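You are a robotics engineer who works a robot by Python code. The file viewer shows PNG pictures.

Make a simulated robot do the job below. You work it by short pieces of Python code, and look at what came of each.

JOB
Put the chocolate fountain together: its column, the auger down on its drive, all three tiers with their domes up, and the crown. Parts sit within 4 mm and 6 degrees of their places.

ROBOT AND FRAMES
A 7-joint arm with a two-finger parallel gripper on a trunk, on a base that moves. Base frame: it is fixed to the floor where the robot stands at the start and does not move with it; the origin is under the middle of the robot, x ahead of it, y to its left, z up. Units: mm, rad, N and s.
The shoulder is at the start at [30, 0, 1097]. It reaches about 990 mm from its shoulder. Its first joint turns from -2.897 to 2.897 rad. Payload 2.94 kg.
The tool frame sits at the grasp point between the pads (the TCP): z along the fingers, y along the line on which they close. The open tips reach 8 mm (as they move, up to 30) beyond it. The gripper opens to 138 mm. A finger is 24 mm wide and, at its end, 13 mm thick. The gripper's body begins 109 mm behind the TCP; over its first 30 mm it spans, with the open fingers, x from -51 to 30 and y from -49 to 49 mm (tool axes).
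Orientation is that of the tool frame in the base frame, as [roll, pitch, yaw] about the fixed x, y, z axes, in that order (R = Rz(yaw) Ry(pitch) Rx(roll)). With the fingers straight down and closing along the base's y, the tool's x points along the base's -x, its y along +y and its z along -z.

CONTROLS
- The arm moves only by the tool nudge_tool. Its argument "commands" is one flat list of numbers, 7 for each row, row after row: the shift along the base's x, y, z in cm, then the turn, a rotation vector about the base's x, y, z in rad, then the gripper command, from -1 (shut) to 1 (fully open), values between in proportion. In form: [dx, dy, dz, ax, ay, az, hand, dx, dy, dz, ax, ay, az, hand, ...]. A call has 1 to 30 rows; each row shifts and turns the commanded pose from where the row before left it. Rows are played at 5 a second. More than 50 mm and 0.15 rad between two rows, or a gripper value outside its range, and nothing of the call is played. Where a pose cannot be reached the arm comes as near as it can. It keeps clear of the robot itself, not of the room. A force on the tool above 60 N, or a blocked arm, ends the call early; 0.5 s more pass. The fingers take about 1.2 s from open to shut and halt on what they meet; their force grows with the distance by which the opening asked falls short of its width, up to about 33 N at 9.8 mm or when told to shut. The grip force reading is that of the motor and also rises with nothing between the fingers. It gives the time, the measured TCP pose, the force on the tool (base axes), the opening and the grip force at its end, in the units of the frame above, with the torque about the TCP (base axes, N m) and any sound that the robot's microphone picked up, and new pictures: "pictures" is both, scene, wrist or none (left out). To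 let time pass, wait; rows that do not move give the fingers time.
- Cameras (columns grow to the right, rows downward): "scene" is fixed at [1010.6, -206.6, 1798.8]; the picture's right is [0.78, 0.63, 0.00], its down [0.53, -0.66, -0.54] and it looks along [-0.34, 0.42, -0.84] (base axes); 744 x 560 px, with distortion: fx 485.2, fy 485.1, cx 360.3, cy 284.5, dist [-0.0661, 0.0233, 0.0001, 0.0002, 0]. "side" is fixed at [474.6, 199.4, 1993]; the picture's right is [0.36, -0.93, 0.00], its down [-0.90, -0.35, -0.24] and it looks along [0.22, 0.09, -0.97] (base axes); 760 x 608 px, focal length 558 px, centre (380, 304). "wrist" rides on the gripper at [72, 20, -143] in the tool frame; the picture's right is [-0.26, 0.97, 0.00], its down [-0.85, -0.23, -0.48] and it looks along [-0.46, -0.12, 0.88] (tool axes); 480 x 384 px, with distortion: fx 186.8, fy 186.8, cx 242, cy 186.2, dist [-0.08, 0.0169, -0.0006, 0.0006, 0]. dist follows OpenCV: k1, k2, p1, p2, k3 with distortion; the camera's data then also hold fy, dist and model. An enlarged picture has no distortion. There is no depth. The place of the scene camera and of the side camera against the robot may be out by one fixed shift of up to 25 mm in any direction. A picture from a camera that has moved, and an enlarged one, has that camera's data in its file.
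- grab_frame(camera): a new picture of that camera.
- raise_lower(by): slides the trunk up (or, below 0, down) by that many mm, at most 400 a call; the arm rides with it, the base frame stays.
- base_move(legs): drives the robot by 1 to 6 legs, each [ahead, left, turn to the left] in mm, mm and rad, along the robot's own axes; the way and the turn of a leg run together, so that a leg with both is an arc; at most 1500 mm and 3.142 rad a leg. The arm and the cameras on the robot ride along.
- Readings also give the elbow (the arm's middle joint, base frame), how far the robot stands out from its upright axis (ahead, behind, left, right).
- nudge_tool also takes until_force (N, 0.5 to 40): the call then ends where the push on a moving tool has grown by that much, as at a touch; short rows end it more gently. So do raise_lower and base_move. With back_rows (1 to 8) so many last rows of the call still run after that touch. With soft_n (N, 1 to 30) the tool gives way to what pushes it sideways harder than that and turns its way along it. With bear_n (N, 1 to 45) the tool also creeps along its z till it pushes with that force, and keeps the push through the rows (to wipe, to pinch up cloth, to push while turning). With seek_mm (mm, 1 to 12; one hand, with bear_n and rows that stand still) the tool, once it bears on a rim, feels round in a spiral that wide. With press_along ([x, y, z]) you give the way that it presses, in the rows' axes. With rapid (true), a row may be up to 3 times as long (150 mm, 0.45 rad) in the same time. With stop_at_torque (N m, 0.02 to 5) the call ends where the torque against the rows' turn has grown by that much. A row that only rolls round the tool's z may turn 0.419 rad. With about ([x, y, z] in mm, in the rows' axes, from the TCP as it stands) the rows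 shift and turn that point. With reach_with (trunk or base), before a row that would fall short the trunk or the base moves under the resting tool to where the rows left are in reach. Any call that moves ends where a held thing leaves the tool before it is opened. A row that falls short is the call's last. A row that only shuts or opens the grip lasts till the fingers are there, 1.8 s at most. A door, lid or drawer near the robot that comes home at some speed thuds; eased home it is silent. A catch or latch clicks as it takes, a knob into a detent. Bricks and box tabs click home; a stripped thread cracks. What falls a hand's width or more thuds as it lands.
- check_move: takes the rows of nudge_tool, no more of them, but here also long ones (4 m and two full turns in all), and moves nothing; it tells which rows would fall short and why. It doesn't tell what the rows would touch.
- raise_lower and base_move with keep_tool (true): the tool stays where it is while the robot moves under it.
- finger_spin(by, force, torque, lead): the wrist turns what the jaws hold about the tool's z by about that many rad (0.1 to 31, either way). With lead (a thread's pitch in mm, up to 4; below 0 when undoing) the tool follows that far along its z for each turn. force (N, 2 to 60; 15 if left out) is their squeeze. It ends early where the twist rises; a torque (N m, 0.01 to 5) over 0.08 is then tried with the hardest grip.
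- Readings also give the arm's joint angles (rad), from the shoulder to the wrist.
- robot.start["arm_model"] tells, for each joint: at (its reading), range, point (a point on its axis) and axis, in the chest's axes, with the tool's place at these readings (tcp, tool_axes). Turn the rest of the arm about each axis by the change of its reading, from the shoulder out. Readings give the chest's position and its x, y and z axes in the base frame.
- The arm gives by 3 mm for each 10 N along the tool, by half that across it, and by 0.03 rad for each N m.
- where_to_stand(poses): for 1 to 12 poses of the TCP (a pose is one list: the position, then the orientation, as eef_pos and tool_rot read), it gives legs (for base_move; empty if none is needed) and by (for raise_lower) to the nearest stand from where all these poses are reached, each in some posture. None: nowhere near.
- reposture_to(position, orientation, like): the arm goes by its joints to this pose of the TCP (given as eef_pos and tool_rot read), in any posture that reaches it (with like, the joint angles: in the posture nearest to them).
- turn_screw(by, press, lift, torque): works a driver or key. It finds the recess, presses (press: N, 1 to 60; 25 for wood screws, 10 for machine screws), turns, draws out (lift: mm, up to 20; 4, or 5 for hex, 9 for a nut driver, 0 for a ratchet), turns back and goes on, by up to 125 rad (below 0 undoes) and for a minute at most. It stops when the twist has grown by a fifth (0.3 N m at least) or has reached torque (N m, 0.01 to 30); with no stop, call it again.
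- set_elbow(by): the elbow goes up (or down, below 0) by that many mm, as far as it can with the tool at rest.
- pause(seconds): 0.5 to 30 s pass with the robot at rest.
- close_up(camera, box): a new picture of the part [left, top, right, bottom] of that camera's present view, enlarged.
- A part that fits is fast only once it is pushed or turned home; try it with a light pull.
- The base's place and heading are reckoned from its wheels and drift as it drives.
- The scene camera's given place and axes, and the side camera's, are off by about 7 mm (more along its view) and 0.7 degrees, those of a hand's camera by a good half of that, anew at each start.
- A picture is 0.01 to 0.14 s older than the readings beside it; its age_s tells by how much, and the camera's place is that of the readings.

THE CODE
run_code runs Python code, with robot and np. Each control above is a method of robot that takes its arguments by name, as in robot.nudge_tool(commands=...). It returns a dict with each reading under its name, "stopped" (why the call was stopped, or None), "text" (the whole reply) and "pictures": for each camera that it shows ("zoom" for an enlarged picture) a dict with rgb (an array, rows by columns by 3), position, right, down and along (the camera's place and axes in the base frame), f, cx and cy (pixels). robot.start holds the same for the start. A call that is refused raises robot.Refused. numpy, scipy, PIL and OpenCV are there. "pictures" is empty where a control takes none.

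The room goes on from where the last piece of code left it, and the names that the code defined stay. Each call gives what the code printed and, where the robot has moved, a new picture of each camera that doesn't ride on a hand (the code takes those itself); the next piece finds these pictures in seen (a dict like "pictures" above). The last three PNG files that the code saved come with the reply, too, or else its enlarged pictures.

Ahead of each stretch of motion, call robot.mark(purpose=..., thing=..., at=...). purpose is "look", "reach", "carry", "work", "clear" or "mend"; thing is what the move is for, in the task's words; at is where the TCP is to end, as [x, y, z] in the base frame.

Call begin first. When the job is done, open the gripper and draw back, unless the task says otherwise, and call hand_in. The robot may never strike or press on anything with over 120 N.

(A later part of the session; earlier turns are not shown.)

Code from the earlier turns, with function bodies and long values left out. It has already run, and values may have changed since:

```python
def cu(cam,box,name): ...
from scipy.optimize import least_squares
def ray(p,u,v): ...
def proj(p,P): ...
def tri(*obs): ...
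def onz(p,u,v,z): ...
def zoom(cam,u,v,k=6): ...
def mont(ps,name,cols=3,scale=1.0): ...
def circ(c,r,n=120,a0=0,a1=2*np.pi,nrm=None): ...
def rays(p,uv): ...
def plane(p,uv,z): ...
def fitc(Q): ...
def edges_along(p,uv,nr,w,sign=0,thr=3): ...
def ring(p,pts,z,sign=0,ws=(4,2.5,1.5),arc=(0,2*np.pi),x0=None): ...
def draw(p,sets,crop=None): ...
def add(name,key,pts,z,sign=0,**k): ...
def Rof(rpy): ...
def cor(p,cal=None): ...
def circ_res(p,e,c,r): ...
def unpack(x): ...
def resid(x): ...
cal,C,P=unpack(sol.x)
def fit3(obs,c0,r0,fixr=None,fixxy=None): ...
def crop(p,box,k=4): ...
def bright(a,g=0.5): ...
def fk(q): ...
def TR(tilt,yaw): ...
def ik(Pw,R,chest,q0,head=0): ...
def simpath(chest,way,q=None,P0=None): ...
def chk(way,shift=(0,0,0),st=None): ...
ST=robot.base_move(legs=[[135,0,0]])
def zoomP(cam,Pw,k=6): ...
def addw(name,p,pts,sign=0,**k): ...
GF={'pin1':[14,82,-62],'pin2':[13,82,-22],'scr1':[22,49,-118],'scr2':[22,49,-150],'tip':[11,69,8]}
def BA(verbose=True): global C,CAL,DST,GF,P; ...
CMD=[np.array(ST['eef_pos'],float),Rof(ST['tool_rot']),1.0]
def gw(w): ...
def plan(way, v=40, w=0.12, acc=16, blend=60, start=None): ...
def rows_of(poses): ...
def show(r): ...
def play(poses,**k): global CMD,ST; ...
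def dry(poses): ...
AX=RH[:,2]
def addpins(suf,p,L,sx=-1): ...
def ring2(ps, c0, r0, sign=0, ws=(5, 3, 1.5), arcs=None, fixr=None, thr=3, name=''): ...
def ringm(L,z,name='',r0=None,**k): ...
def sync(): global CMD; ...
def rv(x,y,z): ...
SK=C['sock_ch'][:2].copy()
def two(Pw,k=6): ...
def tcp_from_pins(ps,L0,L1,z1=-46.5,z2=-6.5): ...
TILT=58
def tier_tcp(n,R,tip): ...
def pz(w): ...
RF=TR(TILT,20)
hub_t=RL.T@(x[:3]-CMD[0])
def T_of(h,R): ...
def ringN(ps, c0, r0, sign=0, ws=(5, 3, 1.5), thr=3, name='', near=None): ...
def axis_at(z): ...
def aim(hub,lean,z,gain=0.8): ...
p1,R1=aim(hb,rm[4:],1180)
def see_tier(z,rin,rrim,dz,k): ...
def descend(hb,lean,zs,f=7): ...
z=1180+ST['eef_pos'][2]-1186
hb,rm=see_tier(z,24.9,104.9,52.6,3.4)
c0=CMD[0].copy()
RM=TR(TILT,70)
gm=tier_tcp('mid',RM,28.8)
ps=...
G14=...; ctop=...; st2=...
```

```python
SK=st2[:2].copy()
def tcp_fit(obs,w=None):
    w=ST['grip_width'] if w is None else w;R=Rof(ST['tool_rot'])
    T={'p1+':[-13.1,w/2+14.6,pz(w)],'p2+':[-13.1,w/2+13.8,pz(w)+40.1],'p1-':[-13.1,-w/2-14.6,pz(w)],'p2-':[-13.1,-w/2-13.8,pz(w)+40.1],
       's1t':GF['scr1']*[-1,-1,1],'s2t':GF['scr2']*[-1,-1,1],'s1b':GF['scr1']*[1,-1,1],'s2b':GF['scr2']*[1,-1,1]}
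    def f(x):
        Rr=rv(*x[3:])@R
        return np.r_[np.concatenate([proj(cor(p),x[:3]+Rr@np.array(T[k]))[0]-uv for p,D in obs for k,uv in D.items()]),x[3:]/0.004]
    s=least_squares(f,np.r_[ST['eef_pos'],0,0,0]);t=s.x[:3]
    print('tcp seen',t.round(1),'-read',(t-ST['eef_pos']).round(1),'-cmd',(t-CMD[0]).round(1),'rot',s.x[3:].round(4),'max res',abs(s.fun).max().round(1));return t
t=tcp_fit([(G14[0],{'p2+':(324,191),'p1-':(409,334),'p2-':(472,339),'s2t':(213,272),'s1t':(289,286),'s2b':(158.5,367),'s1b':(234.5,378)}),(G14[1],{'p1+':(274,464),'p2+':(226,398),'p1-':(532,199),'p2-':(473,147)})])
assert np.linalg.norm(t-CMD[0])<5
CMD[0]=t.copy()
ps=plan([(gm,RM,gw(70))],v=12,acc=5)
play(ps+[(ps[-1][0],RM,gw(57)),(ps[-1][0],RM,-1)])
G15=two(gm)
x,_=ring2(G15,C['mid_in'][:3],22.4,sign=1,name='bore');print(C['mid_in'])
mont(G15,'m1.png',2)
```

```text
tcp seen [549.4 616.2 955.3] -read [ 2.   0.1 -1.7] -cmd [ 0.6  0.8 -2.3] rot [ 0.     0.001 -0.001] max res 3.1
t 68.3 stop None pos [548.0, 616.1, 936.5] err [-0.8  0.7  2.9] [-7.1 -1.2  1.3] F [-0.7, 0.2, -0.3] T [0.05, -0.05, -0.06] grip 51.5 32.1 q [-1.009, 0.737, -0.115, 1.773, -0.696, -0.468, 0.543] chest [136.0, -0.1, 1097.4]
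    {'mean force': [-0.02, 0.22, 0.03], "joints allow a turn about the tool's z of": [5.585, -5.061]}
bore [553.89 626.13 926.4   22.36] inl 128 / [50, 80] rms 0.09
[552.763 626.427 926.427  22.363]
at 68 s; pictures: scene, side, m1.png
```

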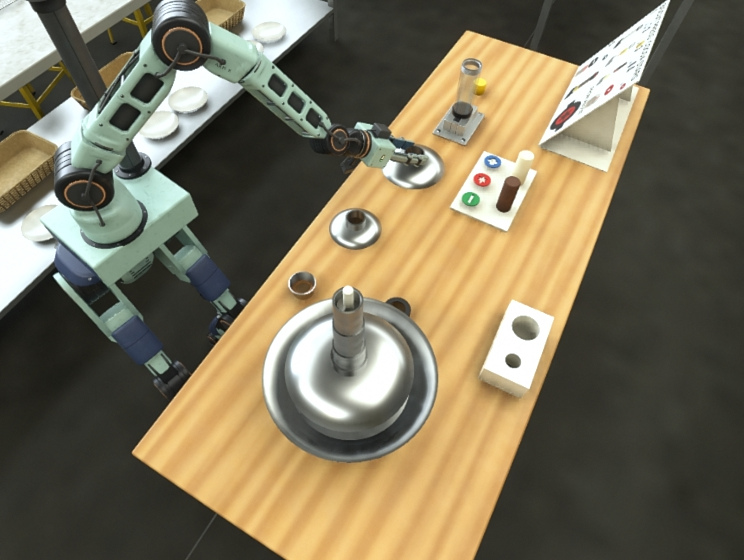

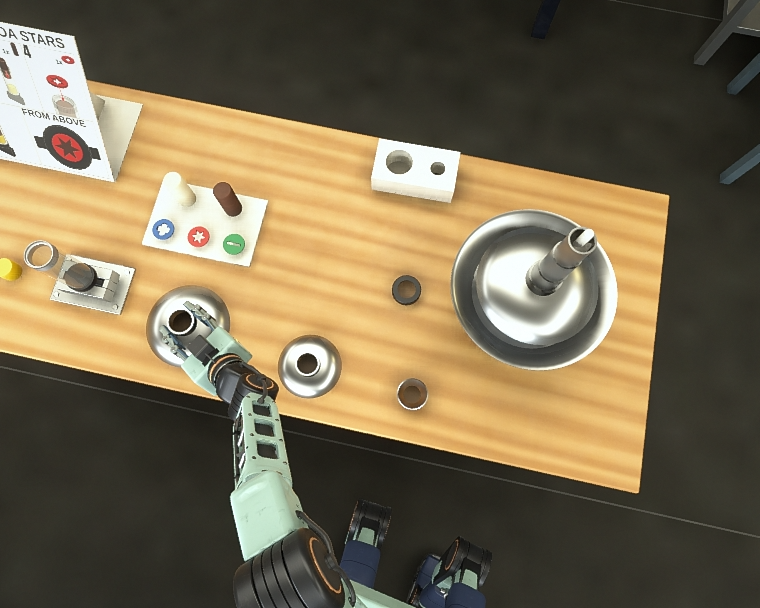

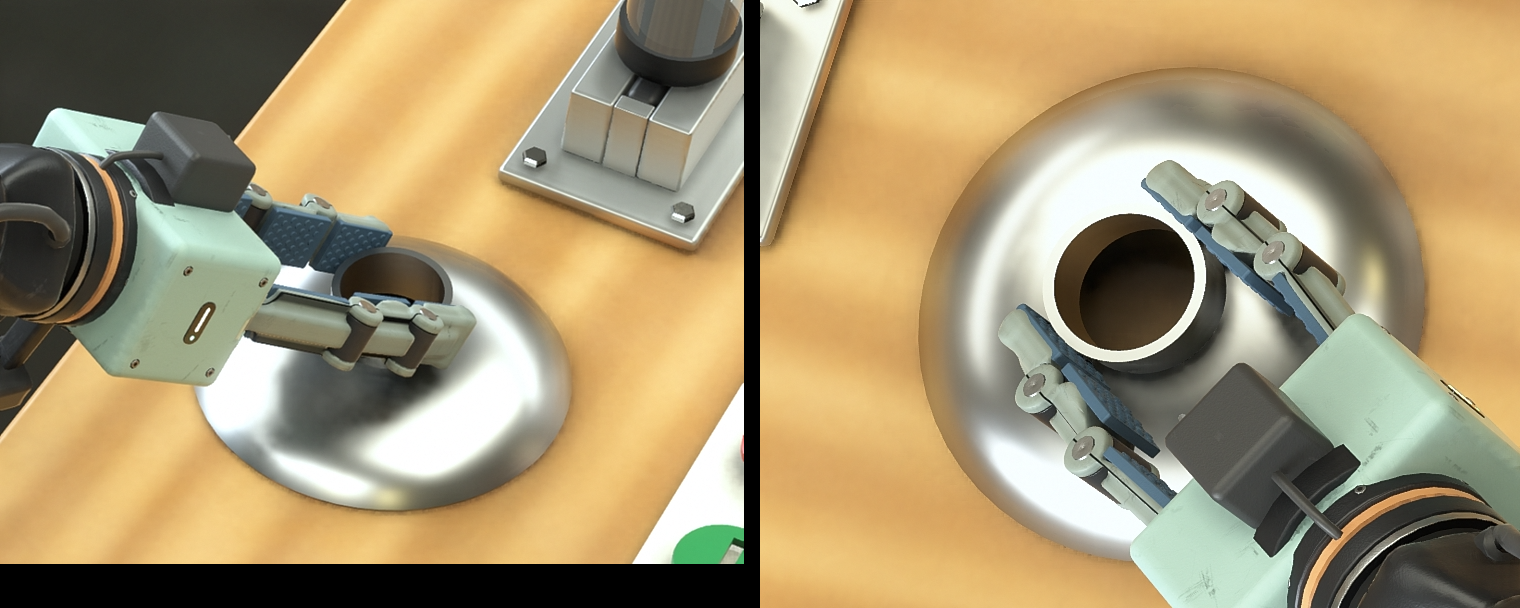

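```python
hub_t=RM.T@(x[:3]-CMD[0])
Rm=TR(TILT,32)
ps=plan([(T_of([556,622,1020],RM),RM,None,60),(T_of([775,185,1362],Rm),Rm,None,55),(T_of([*ctop[:2],1362],RF),RF,None,30),(T_of([*ctop[:2],1304],RF),RF,None)],v=38,acc=9)
if dry(ps):
    robot.mark(purpose='carry',thing='middle tier',at=T_of([*ctop[:2],1171],RF).round().tolist())
    play(ps+[ps[-1]]*min(2,30-len(ps)))
    hb,rm=see_tier(1304,22.4,83.9,46.0,3.4)
```

```text
28 rows: every row is in reach
t 74.4 stop None pos [811.8, 26.1, 1311.7] err [-2.3 -2.6  0.5] [-1.4  3.  -1. ] F [0.0, 0.4, -1.3] T [-0.03, 0.02, -0.01] grip 51.5 32.8 q [-0.251, 0.141, -0.422, 1.517, -2.361, -0.688, 2.248] chest [136.1, -0.1, 1097.2]
    {'mean force': [0.06, 0.09, -2.03], "joints allow a turn about the tool's z of": [0.698, -5.236]}
rim [ 823.85   30.65 1257.16   83.8 ] lean [-0.006  0.   ] inl 201 [118, 84] rms 0.2
bore [ 823.69   30.46 1303.31   22.4 ] inl 111 / [54, 69] rms 0.33
collar [ 823.7    30.55 1303.27   26.01] inl 118 / [58, 61] rms 0.43
at 74 s; pictures: scene, side, m1.png
```

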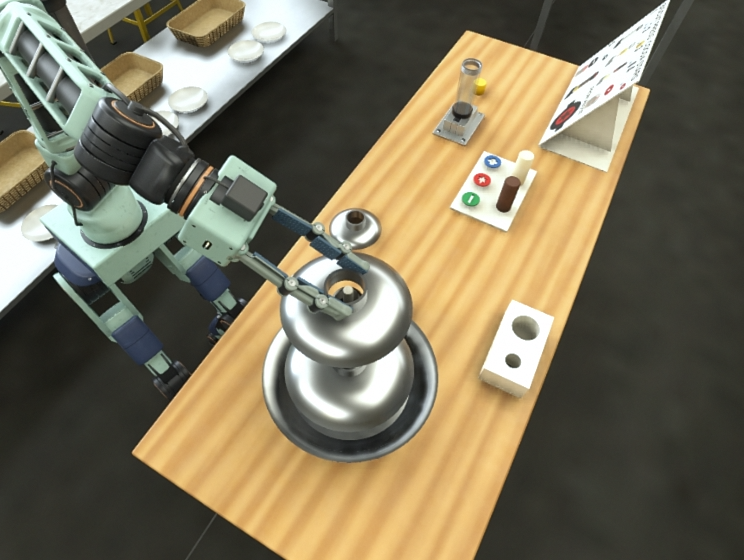

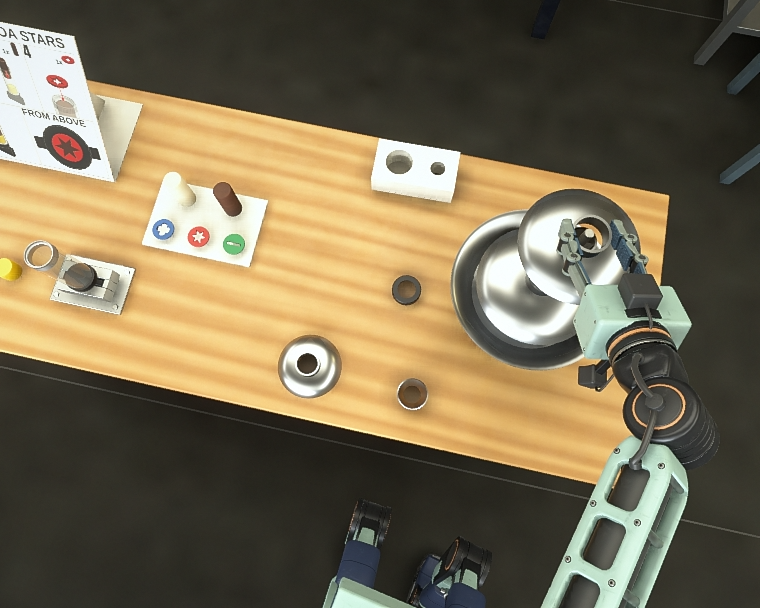

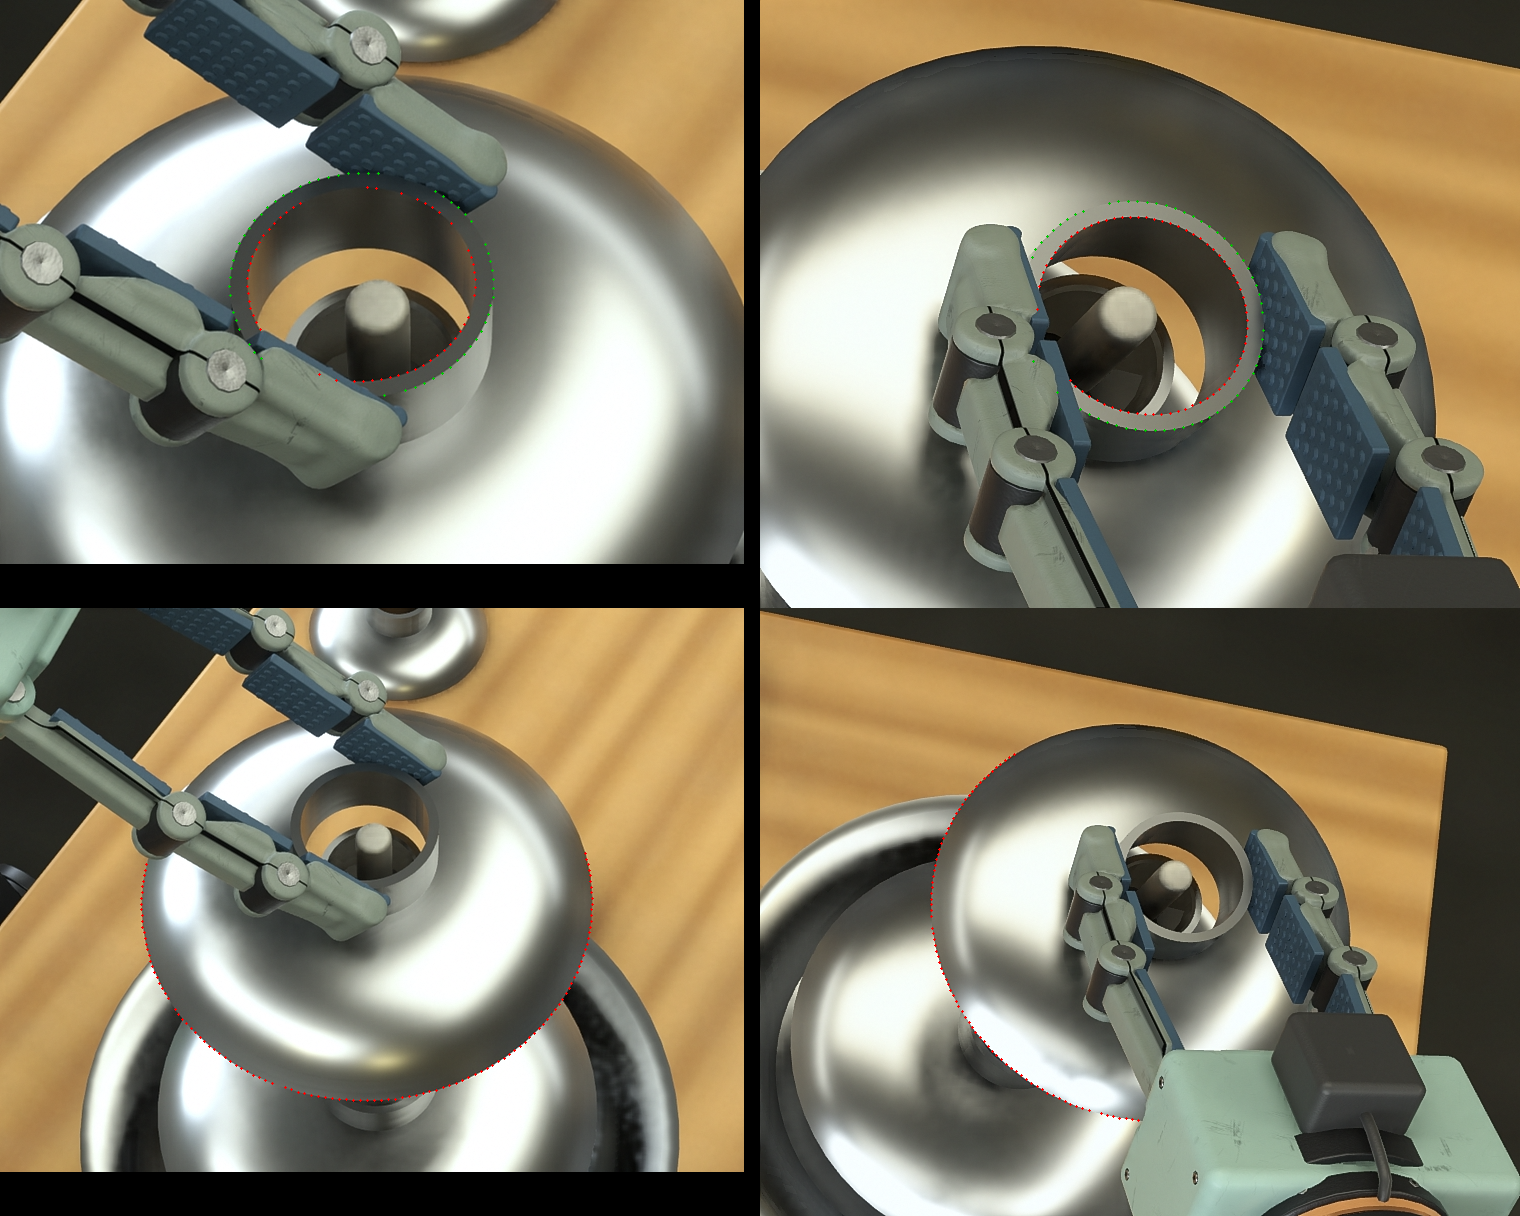

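```python
p1,R1=aim(hb,rm[4:],1244)
play(plan([(np.r_[p1[:2],CMD[0][2]-5],R1,None,3),(p1,R1,None)],v=15,acc=5)+[(p1,R1,-1)])
hb,rm=see_tier(1244,22.4,83.9,46.0,3.6)
if ST['stopped'] is None and np.linalg.norm(hb[:2]-axis_at(1212))<2.5 and abs(hb[2]-1244)<3 and np.linalg.norm(rm[4:])<0.015:
    descend(hb,rm[4:],[1242,1240,1238,1235.5,1232.5]+list(np.arange(1228.5,1182,-5))+[1179.5,1176.5,1174.3,1172.6,1171.3,1170.3,1169.5,1168.9])
    hb,rm=see_tier(ST['eef_pos'][2]-7.5,22.4,83.9,46.0,3.8)
```

```text
t 76.5 stop None pos [816.6, 29.0, 1254.2] err [ 0.6 -0.9  2.3] [-6.2  2.7 -3.2] F [1.0, -0.8, -1.8] T [0.04, 0.03, -0.05] grip 51.5 32.2 q [-0.23, 0.164, -0.389, 1.649, -2.22, -0.581, 2.073] chest [136.1, -0.1, 1097.2]
    {"joints allow a turn about the tool's z of": [0.873, -5.236]}
rim [ 827.65   32.82 1199.19   83.81] lean [0.002 0.002] inl 201 [118, 83] rms 0.21
bore [ 827.88   32.85 1245.41   22.4 ] inl 72 / [40, 35] rms 0.37
collar [ 827.9    32.85 1245.46   25.98] inl 80 / [43, 41] rms 0.35
at 76 s; pictures: scene, side, m1.png
```

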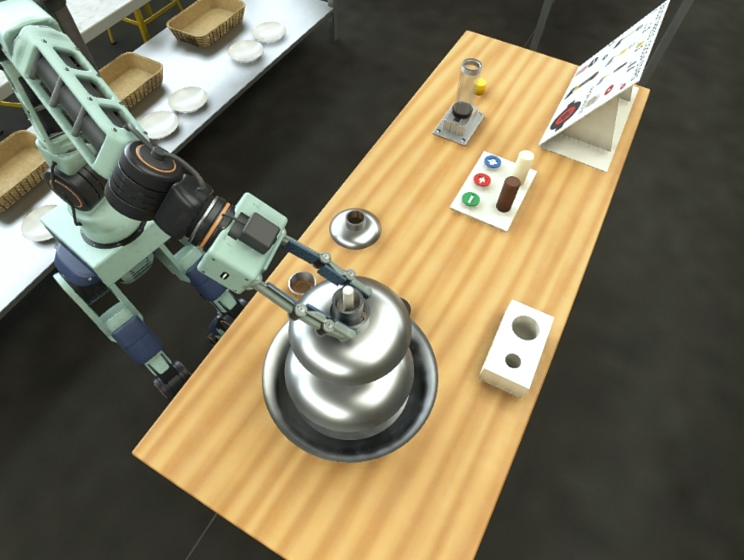

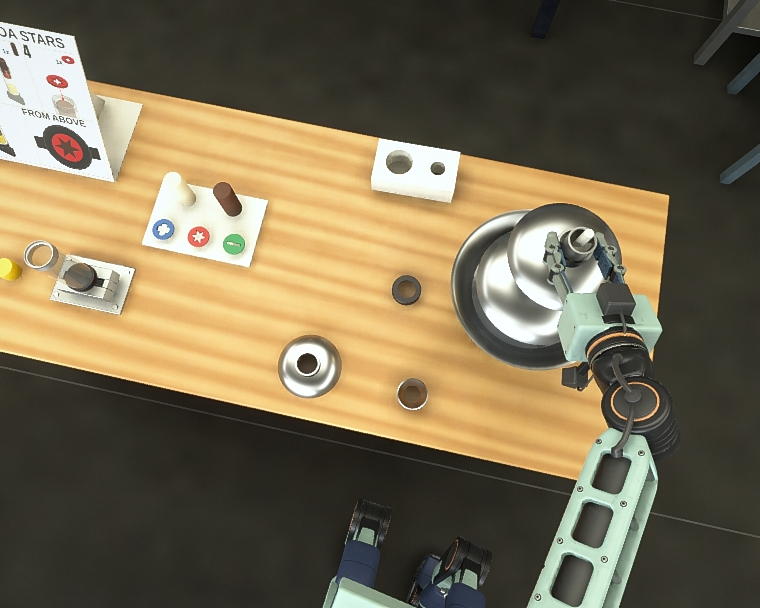

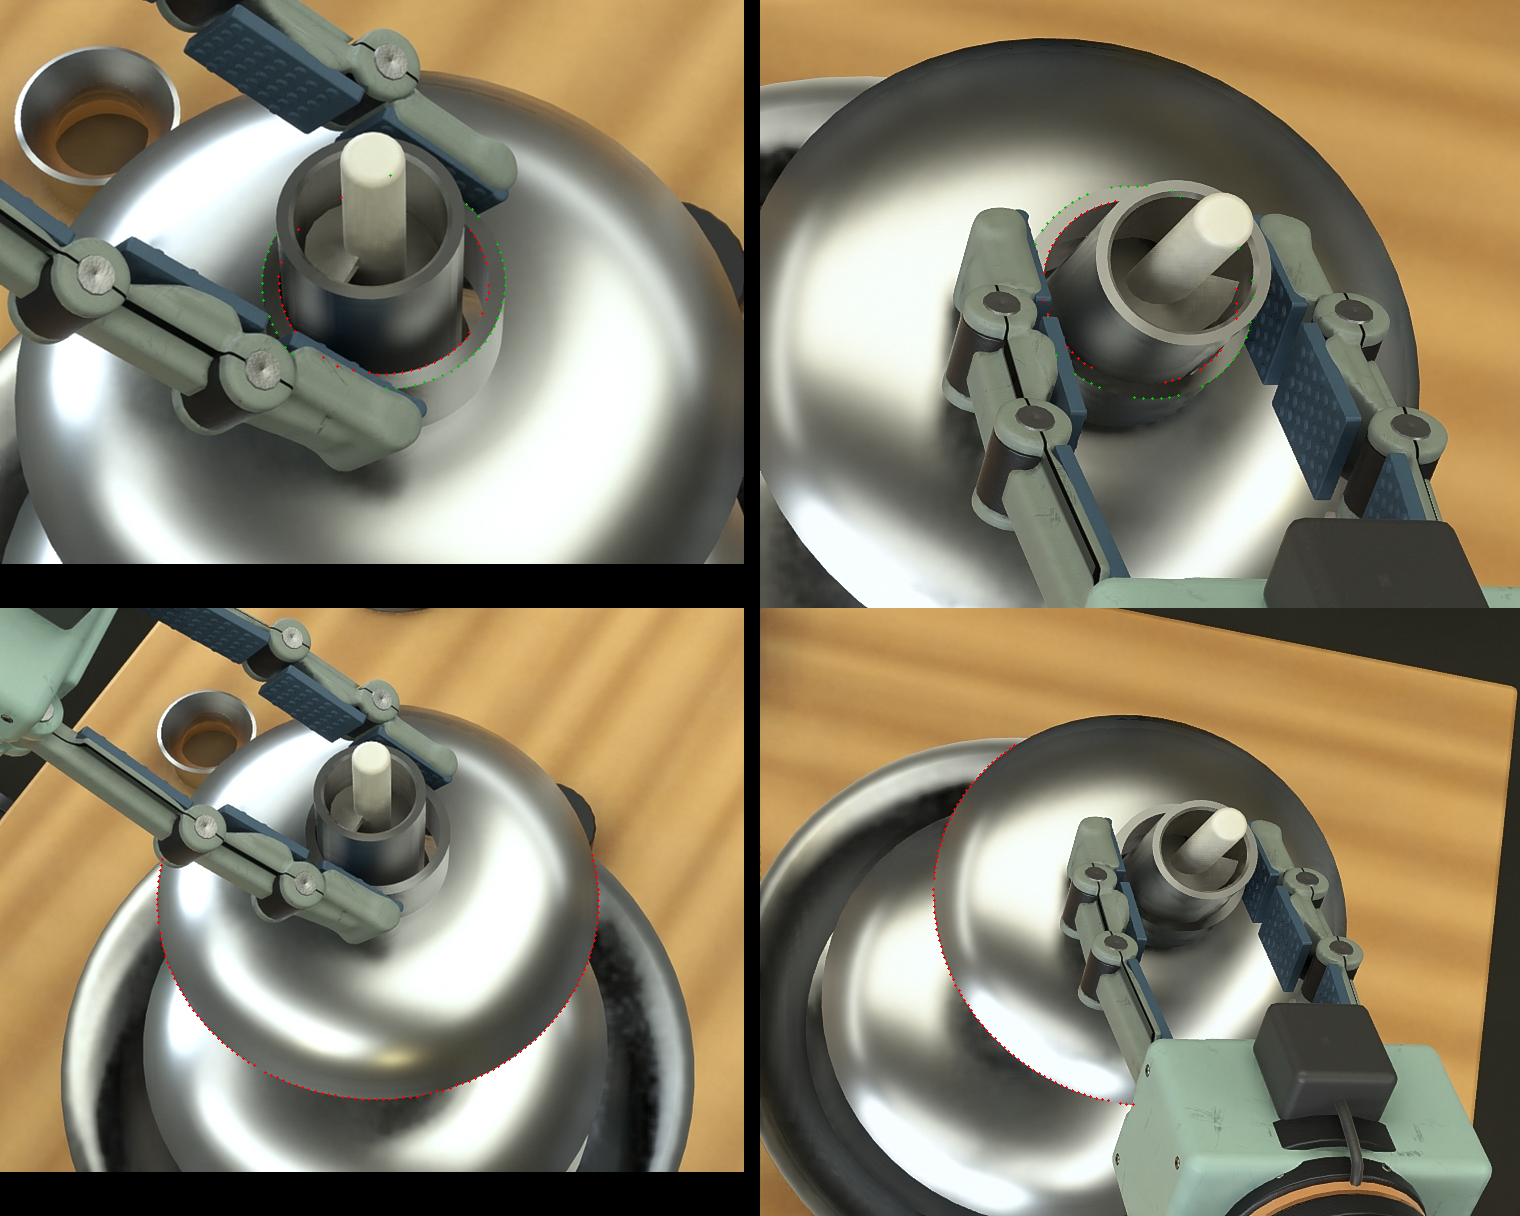

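```python
hq=hb.copy();hq[:2]=axis_at(1212)+0.85*(hb[:2]-axis_at(1212))
descend(hq,rm[4:]*0.6,[1243,1240.5,1238,1235.5,1232.5]+list(np.arange(1228.5,1182,-5))+[1179.5,1176.5,1174.3,1172.6,1171.4,1170.5,1169.8,1169.2])
hb,rm=see_tier(ST['eef_pos'][2]-8,22.4,83.9,46.0,3.8)
```

```text
t 81.3 stop None pos [813.9, 27.2, 1179.9] err [-0.1 -1.7  4.2] [-3.4 -2.5 -3.7] F [1.1, -0.8, 2.8] T [-0.1, 0.09, -0.01] grip 51.5 32.4 q [-0.162, 0.202, -0.316, 1.822, -1.88, -0.471, 1.689] chest [135.9, -0.2, 1097.3]
    {"joints allow a turn about the tool's z of": [1.222, -4.712]}
rim [ 824.91   31.93 1124.89   83.78] lean [-0.006 -0.003] inl 181 [111, 70] rms 0.19
bore [ 824.85   31.81 1171.13   22.49] inl 68 / [38, 34] rms 0.37
collar [ 824.78   31.8  1171.12   25.97] inl 69 / [36, 38] rms 0.34
at 81 s; pictures: scene, side, m1.png
```

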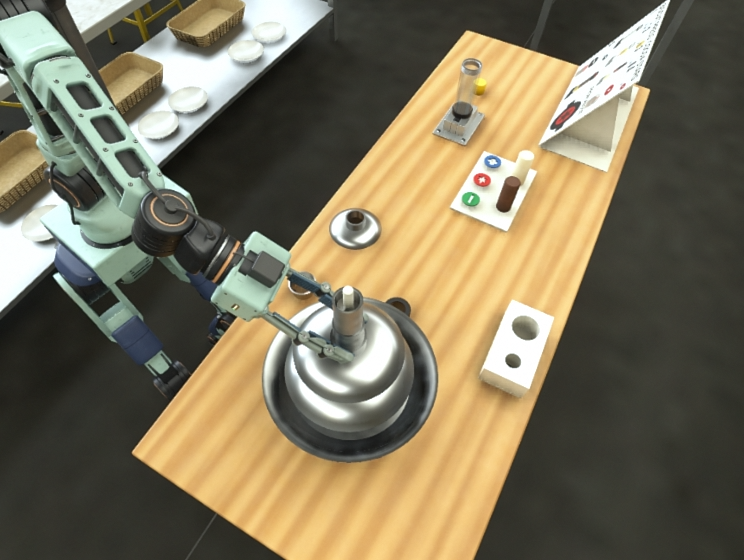

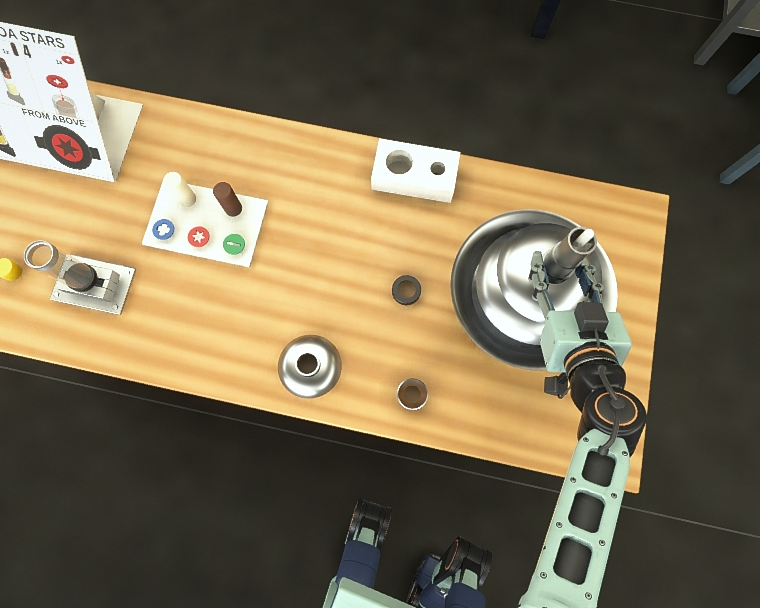

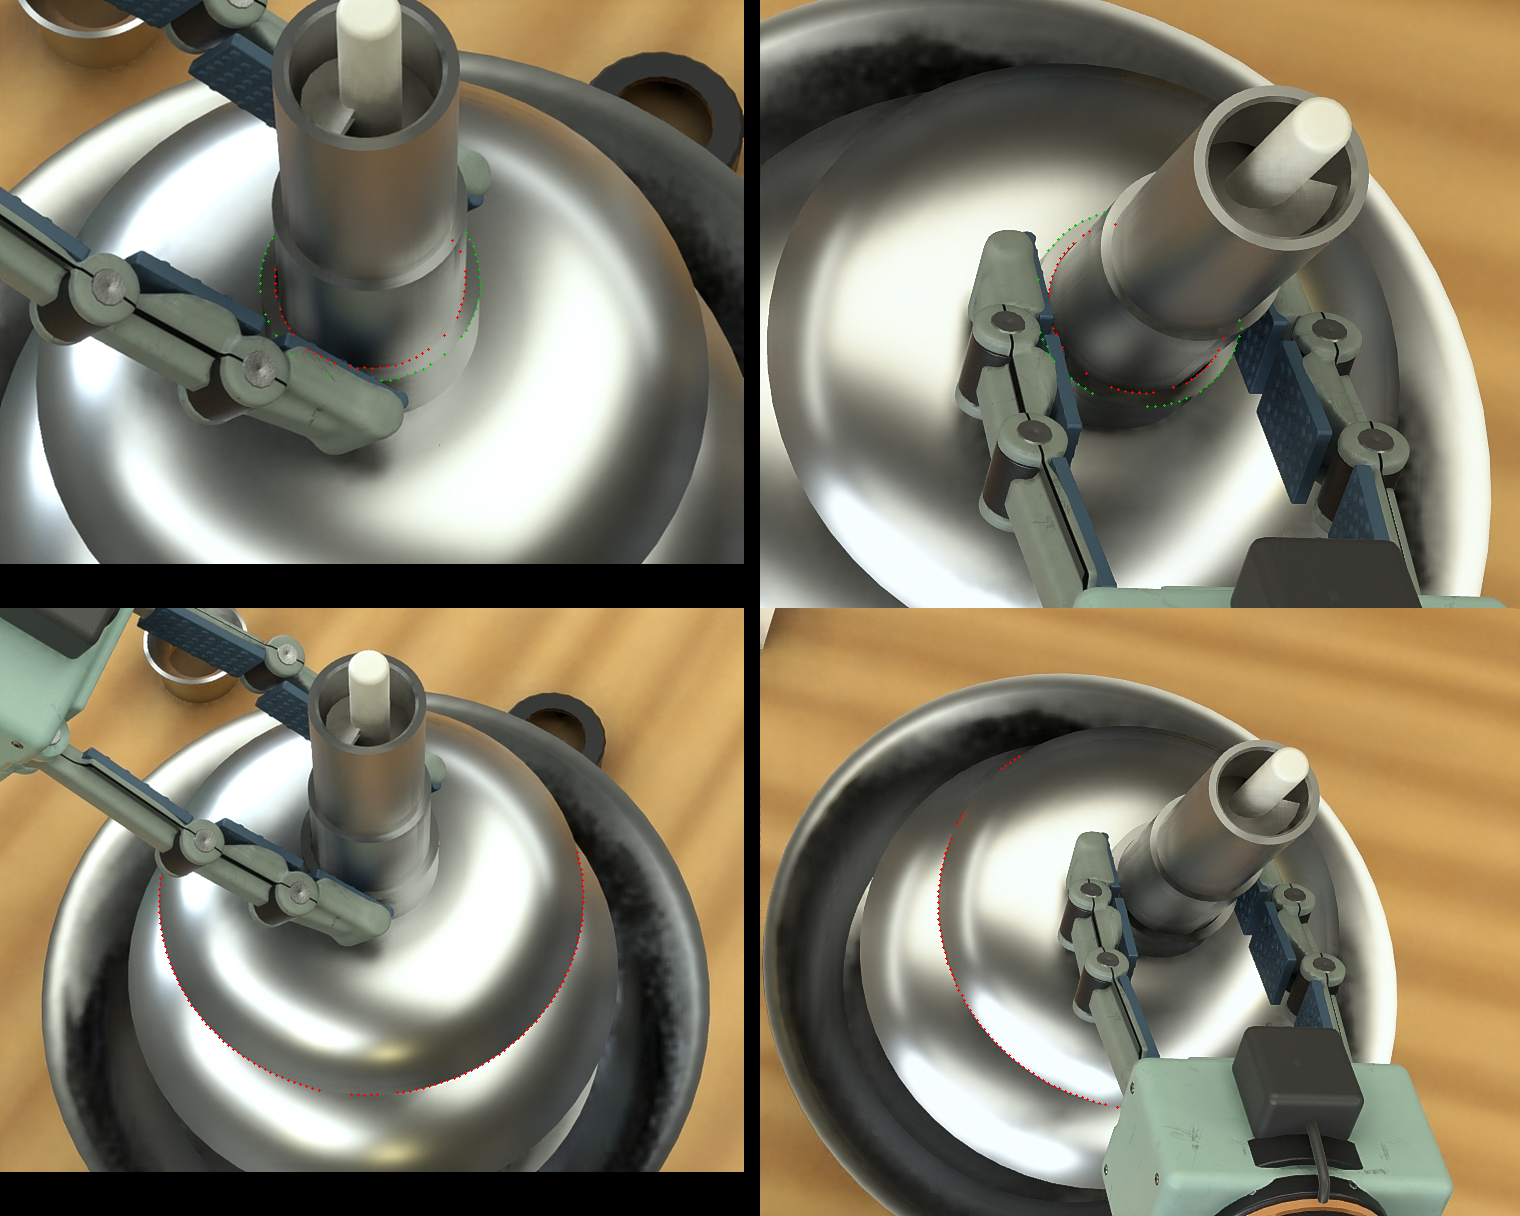

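```python
c0=CMD[0].copy()
robot.mark(purpose='clear',thing='middle tier',at=(c0-AX*70+[0,0,30]).round().tolist())
play([(c0+[0,0,1],CMD[1],gw(74))])
RS=TR(TILT,55);gs=tier_tcp('small',RS,29.2)
ps=plan([(c0-AX*78+[0,0,35],RF,gw(74),30),([655,215,1160],TR(TILT,39),gw(72),100),(gs+[8,-25,85],RS,gw(70),45),(gs+[0,0,23],RS,gw(70))],v=38,acc=11)
if dry(ps):
    robot.mark(purpose='reach',thing='small tier',at=gs.round().tolist())
    play(ps+[ps[-1]])
    G16=two(np.array(ST['eef_pos'])-RS[:,2]*15);B16=two(np.r_[ctop[:2],1240])
    ctop,_=ring2(B16,ctop[:3],19.5,name='column top',arcs=120,ws=(4,2,1.5))
    mont(G16+B16,'m1.png',2)
```

```text
t 82.5 stop None pos [812.3, 27.8, 1178.5] err [-1.7 -1.1  1.8] [-3.4 -2.5 -3.7] F [-0.8, 0.8, 0.1] T [-0.04, -0.01, -0.01] grip 73.6 0.0 q [-0.161, 0.202, -0.316, 1.822, -1.876, -0.473, 1.686] chest [136.0, -0.1, 1097.2]
    {"joints allow a turn about the tool's z of": [1.222, -4.712]}
19 rows: every row is in reach
t 86.6 stop None pos [559.3, 357.4, 951.0] err [-1.1 -1.   0.2] [-0.3  1.9 -5.1] F [0.4, -0.2, 0.2] T [0.01, -0.03, -0.01] grip 70.8 0.1 q [-0.634, 0.387, -0.061, 2.431, -0.515, -0.73, 0.211] chest [136.0, -0.0, 1097.4]
    {"joints allow a turn about the tool's z of": [5.411, -4.887]}
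column top [ 825.57   31.69 1271.98   19.46] inl 157 / [80, 78] rms 0.28
at 87 s; pictures: scene, side, m1.png
```

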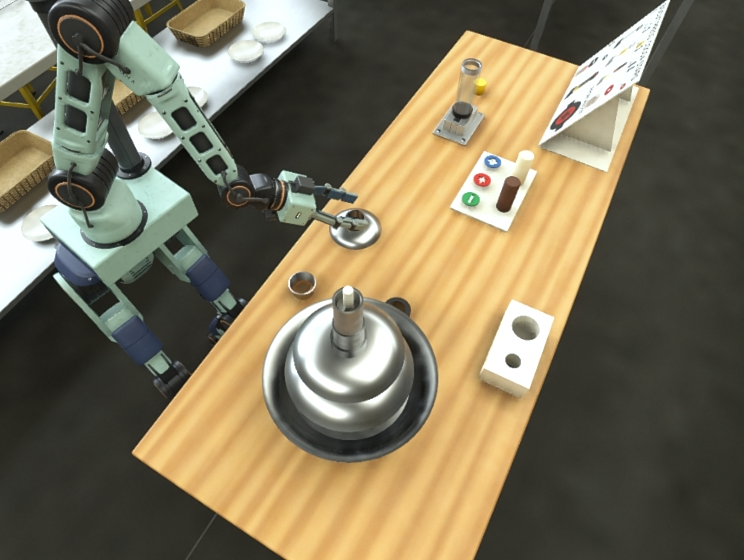

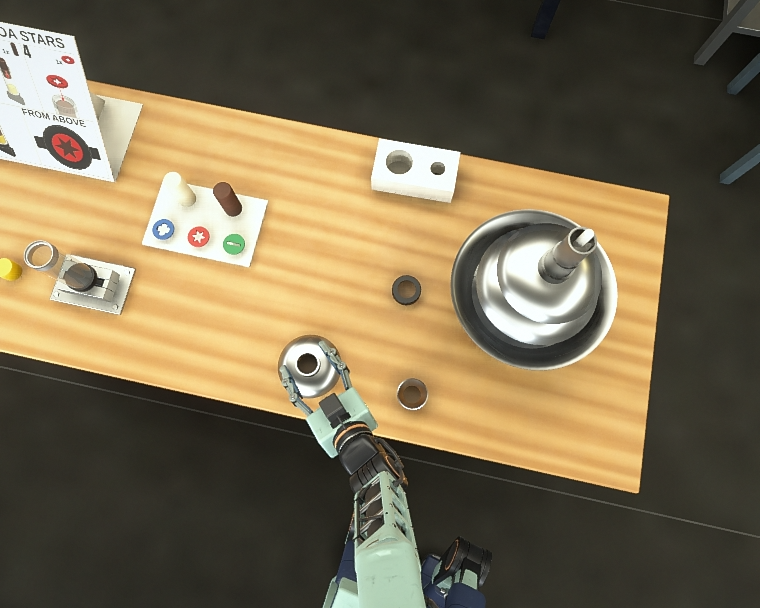

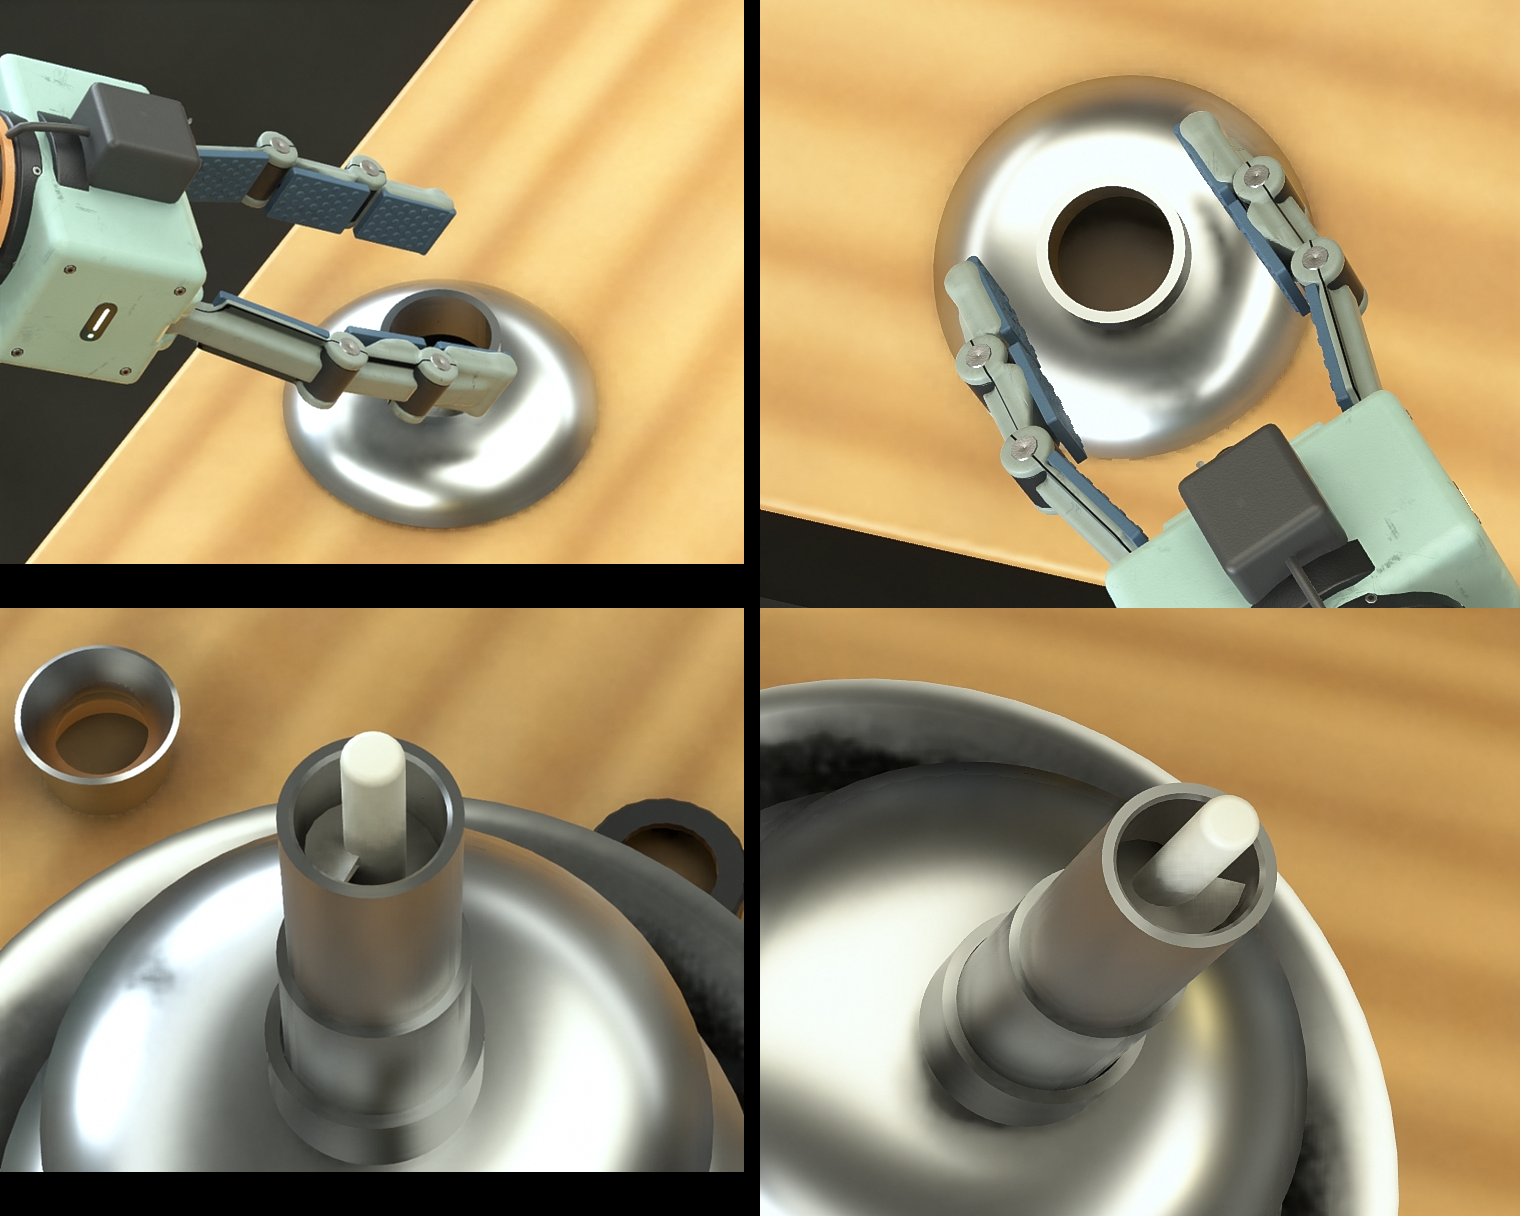

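```python
t=tcp_fit([(G16[0],{'p1+':(279,144),'p2+':(369,167),'p1-':(350,346),'p2-':(441,362),'s2t':(69.5,269),'s1t':(180,290.5),'s2b':(17,352.5),'s1b':(126,371.5)}),(G16[1],{'p1+':(265,447),'p2+':(219,354),'p1-':(556,257),'p2-':(497,175)})])
assert np.linalg.norm(t-CMD[0])<5
CMD[0]=CMD[0]+0.7*(t-CMD[0])
ps=plan([(gs,RS,gw(65))],v=12,acc=5)
play(ps+[(ps[-1][0],RS,gw(52)),(ps[-1][0],RS,-1)])
G17=two(gs)
x,_=ring2(G17,C['small_in'][:3],19.9,sign=1,name='bore',ws=(8,4,1.5));print(C['small_in'])
mont(G17,'m0.png',2)
assert 44<ST['grip_width']<48.5 and np.linalg.norm(x[:3]-C['small_in'][:3])<3 and np.linalg.norm(ST['wrist_force'])<5
hub_t=RS.T@(x[:3]-CMD[0])
Rm=TR(TILT,31)
ps=plan([(T_of([570,368,1010],RS),RS,None,60),(T_of([755,155,1355],Rm),Rm,None,50),(T_of([*ctop[:2],1355],RF),RF,None,24),(T_of([*ctop[:2],1301.5],RF),RF,None)],v=36,acc=8)
if dry(ps):
    robot.mark(purpose='carry',thing='small tier',at=T_of([*ctop[:2],1236],RF).round().tolist())
    play(ps+[ps[-1]]*min(2,30-len(ps)))
    hb,rm=see_tier(1301.5,19.9,63.0,40.4,4.4)
```

```text
tcp seen [561.1 357.4 952.5] -read [ 1.8 -0.   1.5] -cmd [ 0.7 -1.   1.7] rot [ 0.002 -0.001 -0.001] max res 0.9
t 89.2 stop None pos [559.6, 358.9, 928.4] err [-0.8  0.5  0.6] [ 1.4  0.7 -4.1] F [1.0, 0.5, 1.4] T [-0.06, 0.05, 0.03] grip 46.6 32.4 q [-0.641, 0.466, -0.065, 2.428, -0.475, -0.796, 0.166] chest [136.0, -0.1, 1097.4]
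    {'mean force': [0.15, -0.29, 0.1], "joints allow a turn about the tool's z of": [5.411, -4.887]}
bore [566.97 368.51 920.34  19.86] inl 121 / [42, 80] rms 0.14
[567.312 368.239 920.506  19.805]
25 rows: every row is in reach
t 94.7 stop None pos [814.5, 26.6, 1308.9] err [ 0.1 -0.5 -0.1] [-1.1  2.   0. ] F [0.7, -0.6, -0.5] T [-0.02, 0.03, 0.01] grip 46.6 32.5 q [-0.031, 0.136, -0.171, 1.518, -2.412, -0.661, 2.272] chest [136.0, -0.1, 1097.4]
    {'mean force': [-0.03, 0.32, -1.3], "joints allow a turn about the tool's z of": [0.698, -5.411]}
rim [ 825.39   30.95 1261.61   62.86] lean [-0.006  0.005] inl 208 [112, 96] rms 0.25
bore [ 825.27   31.05 1301.51   19.94] inl 126 / [60, 68] rms 0.36
collar [ 825.31   31.01 1301.4    23.51] inl 116 / [60, 59] rms 0.39
at 95 s; pictures: scene, side, m0.png, m1.png
```

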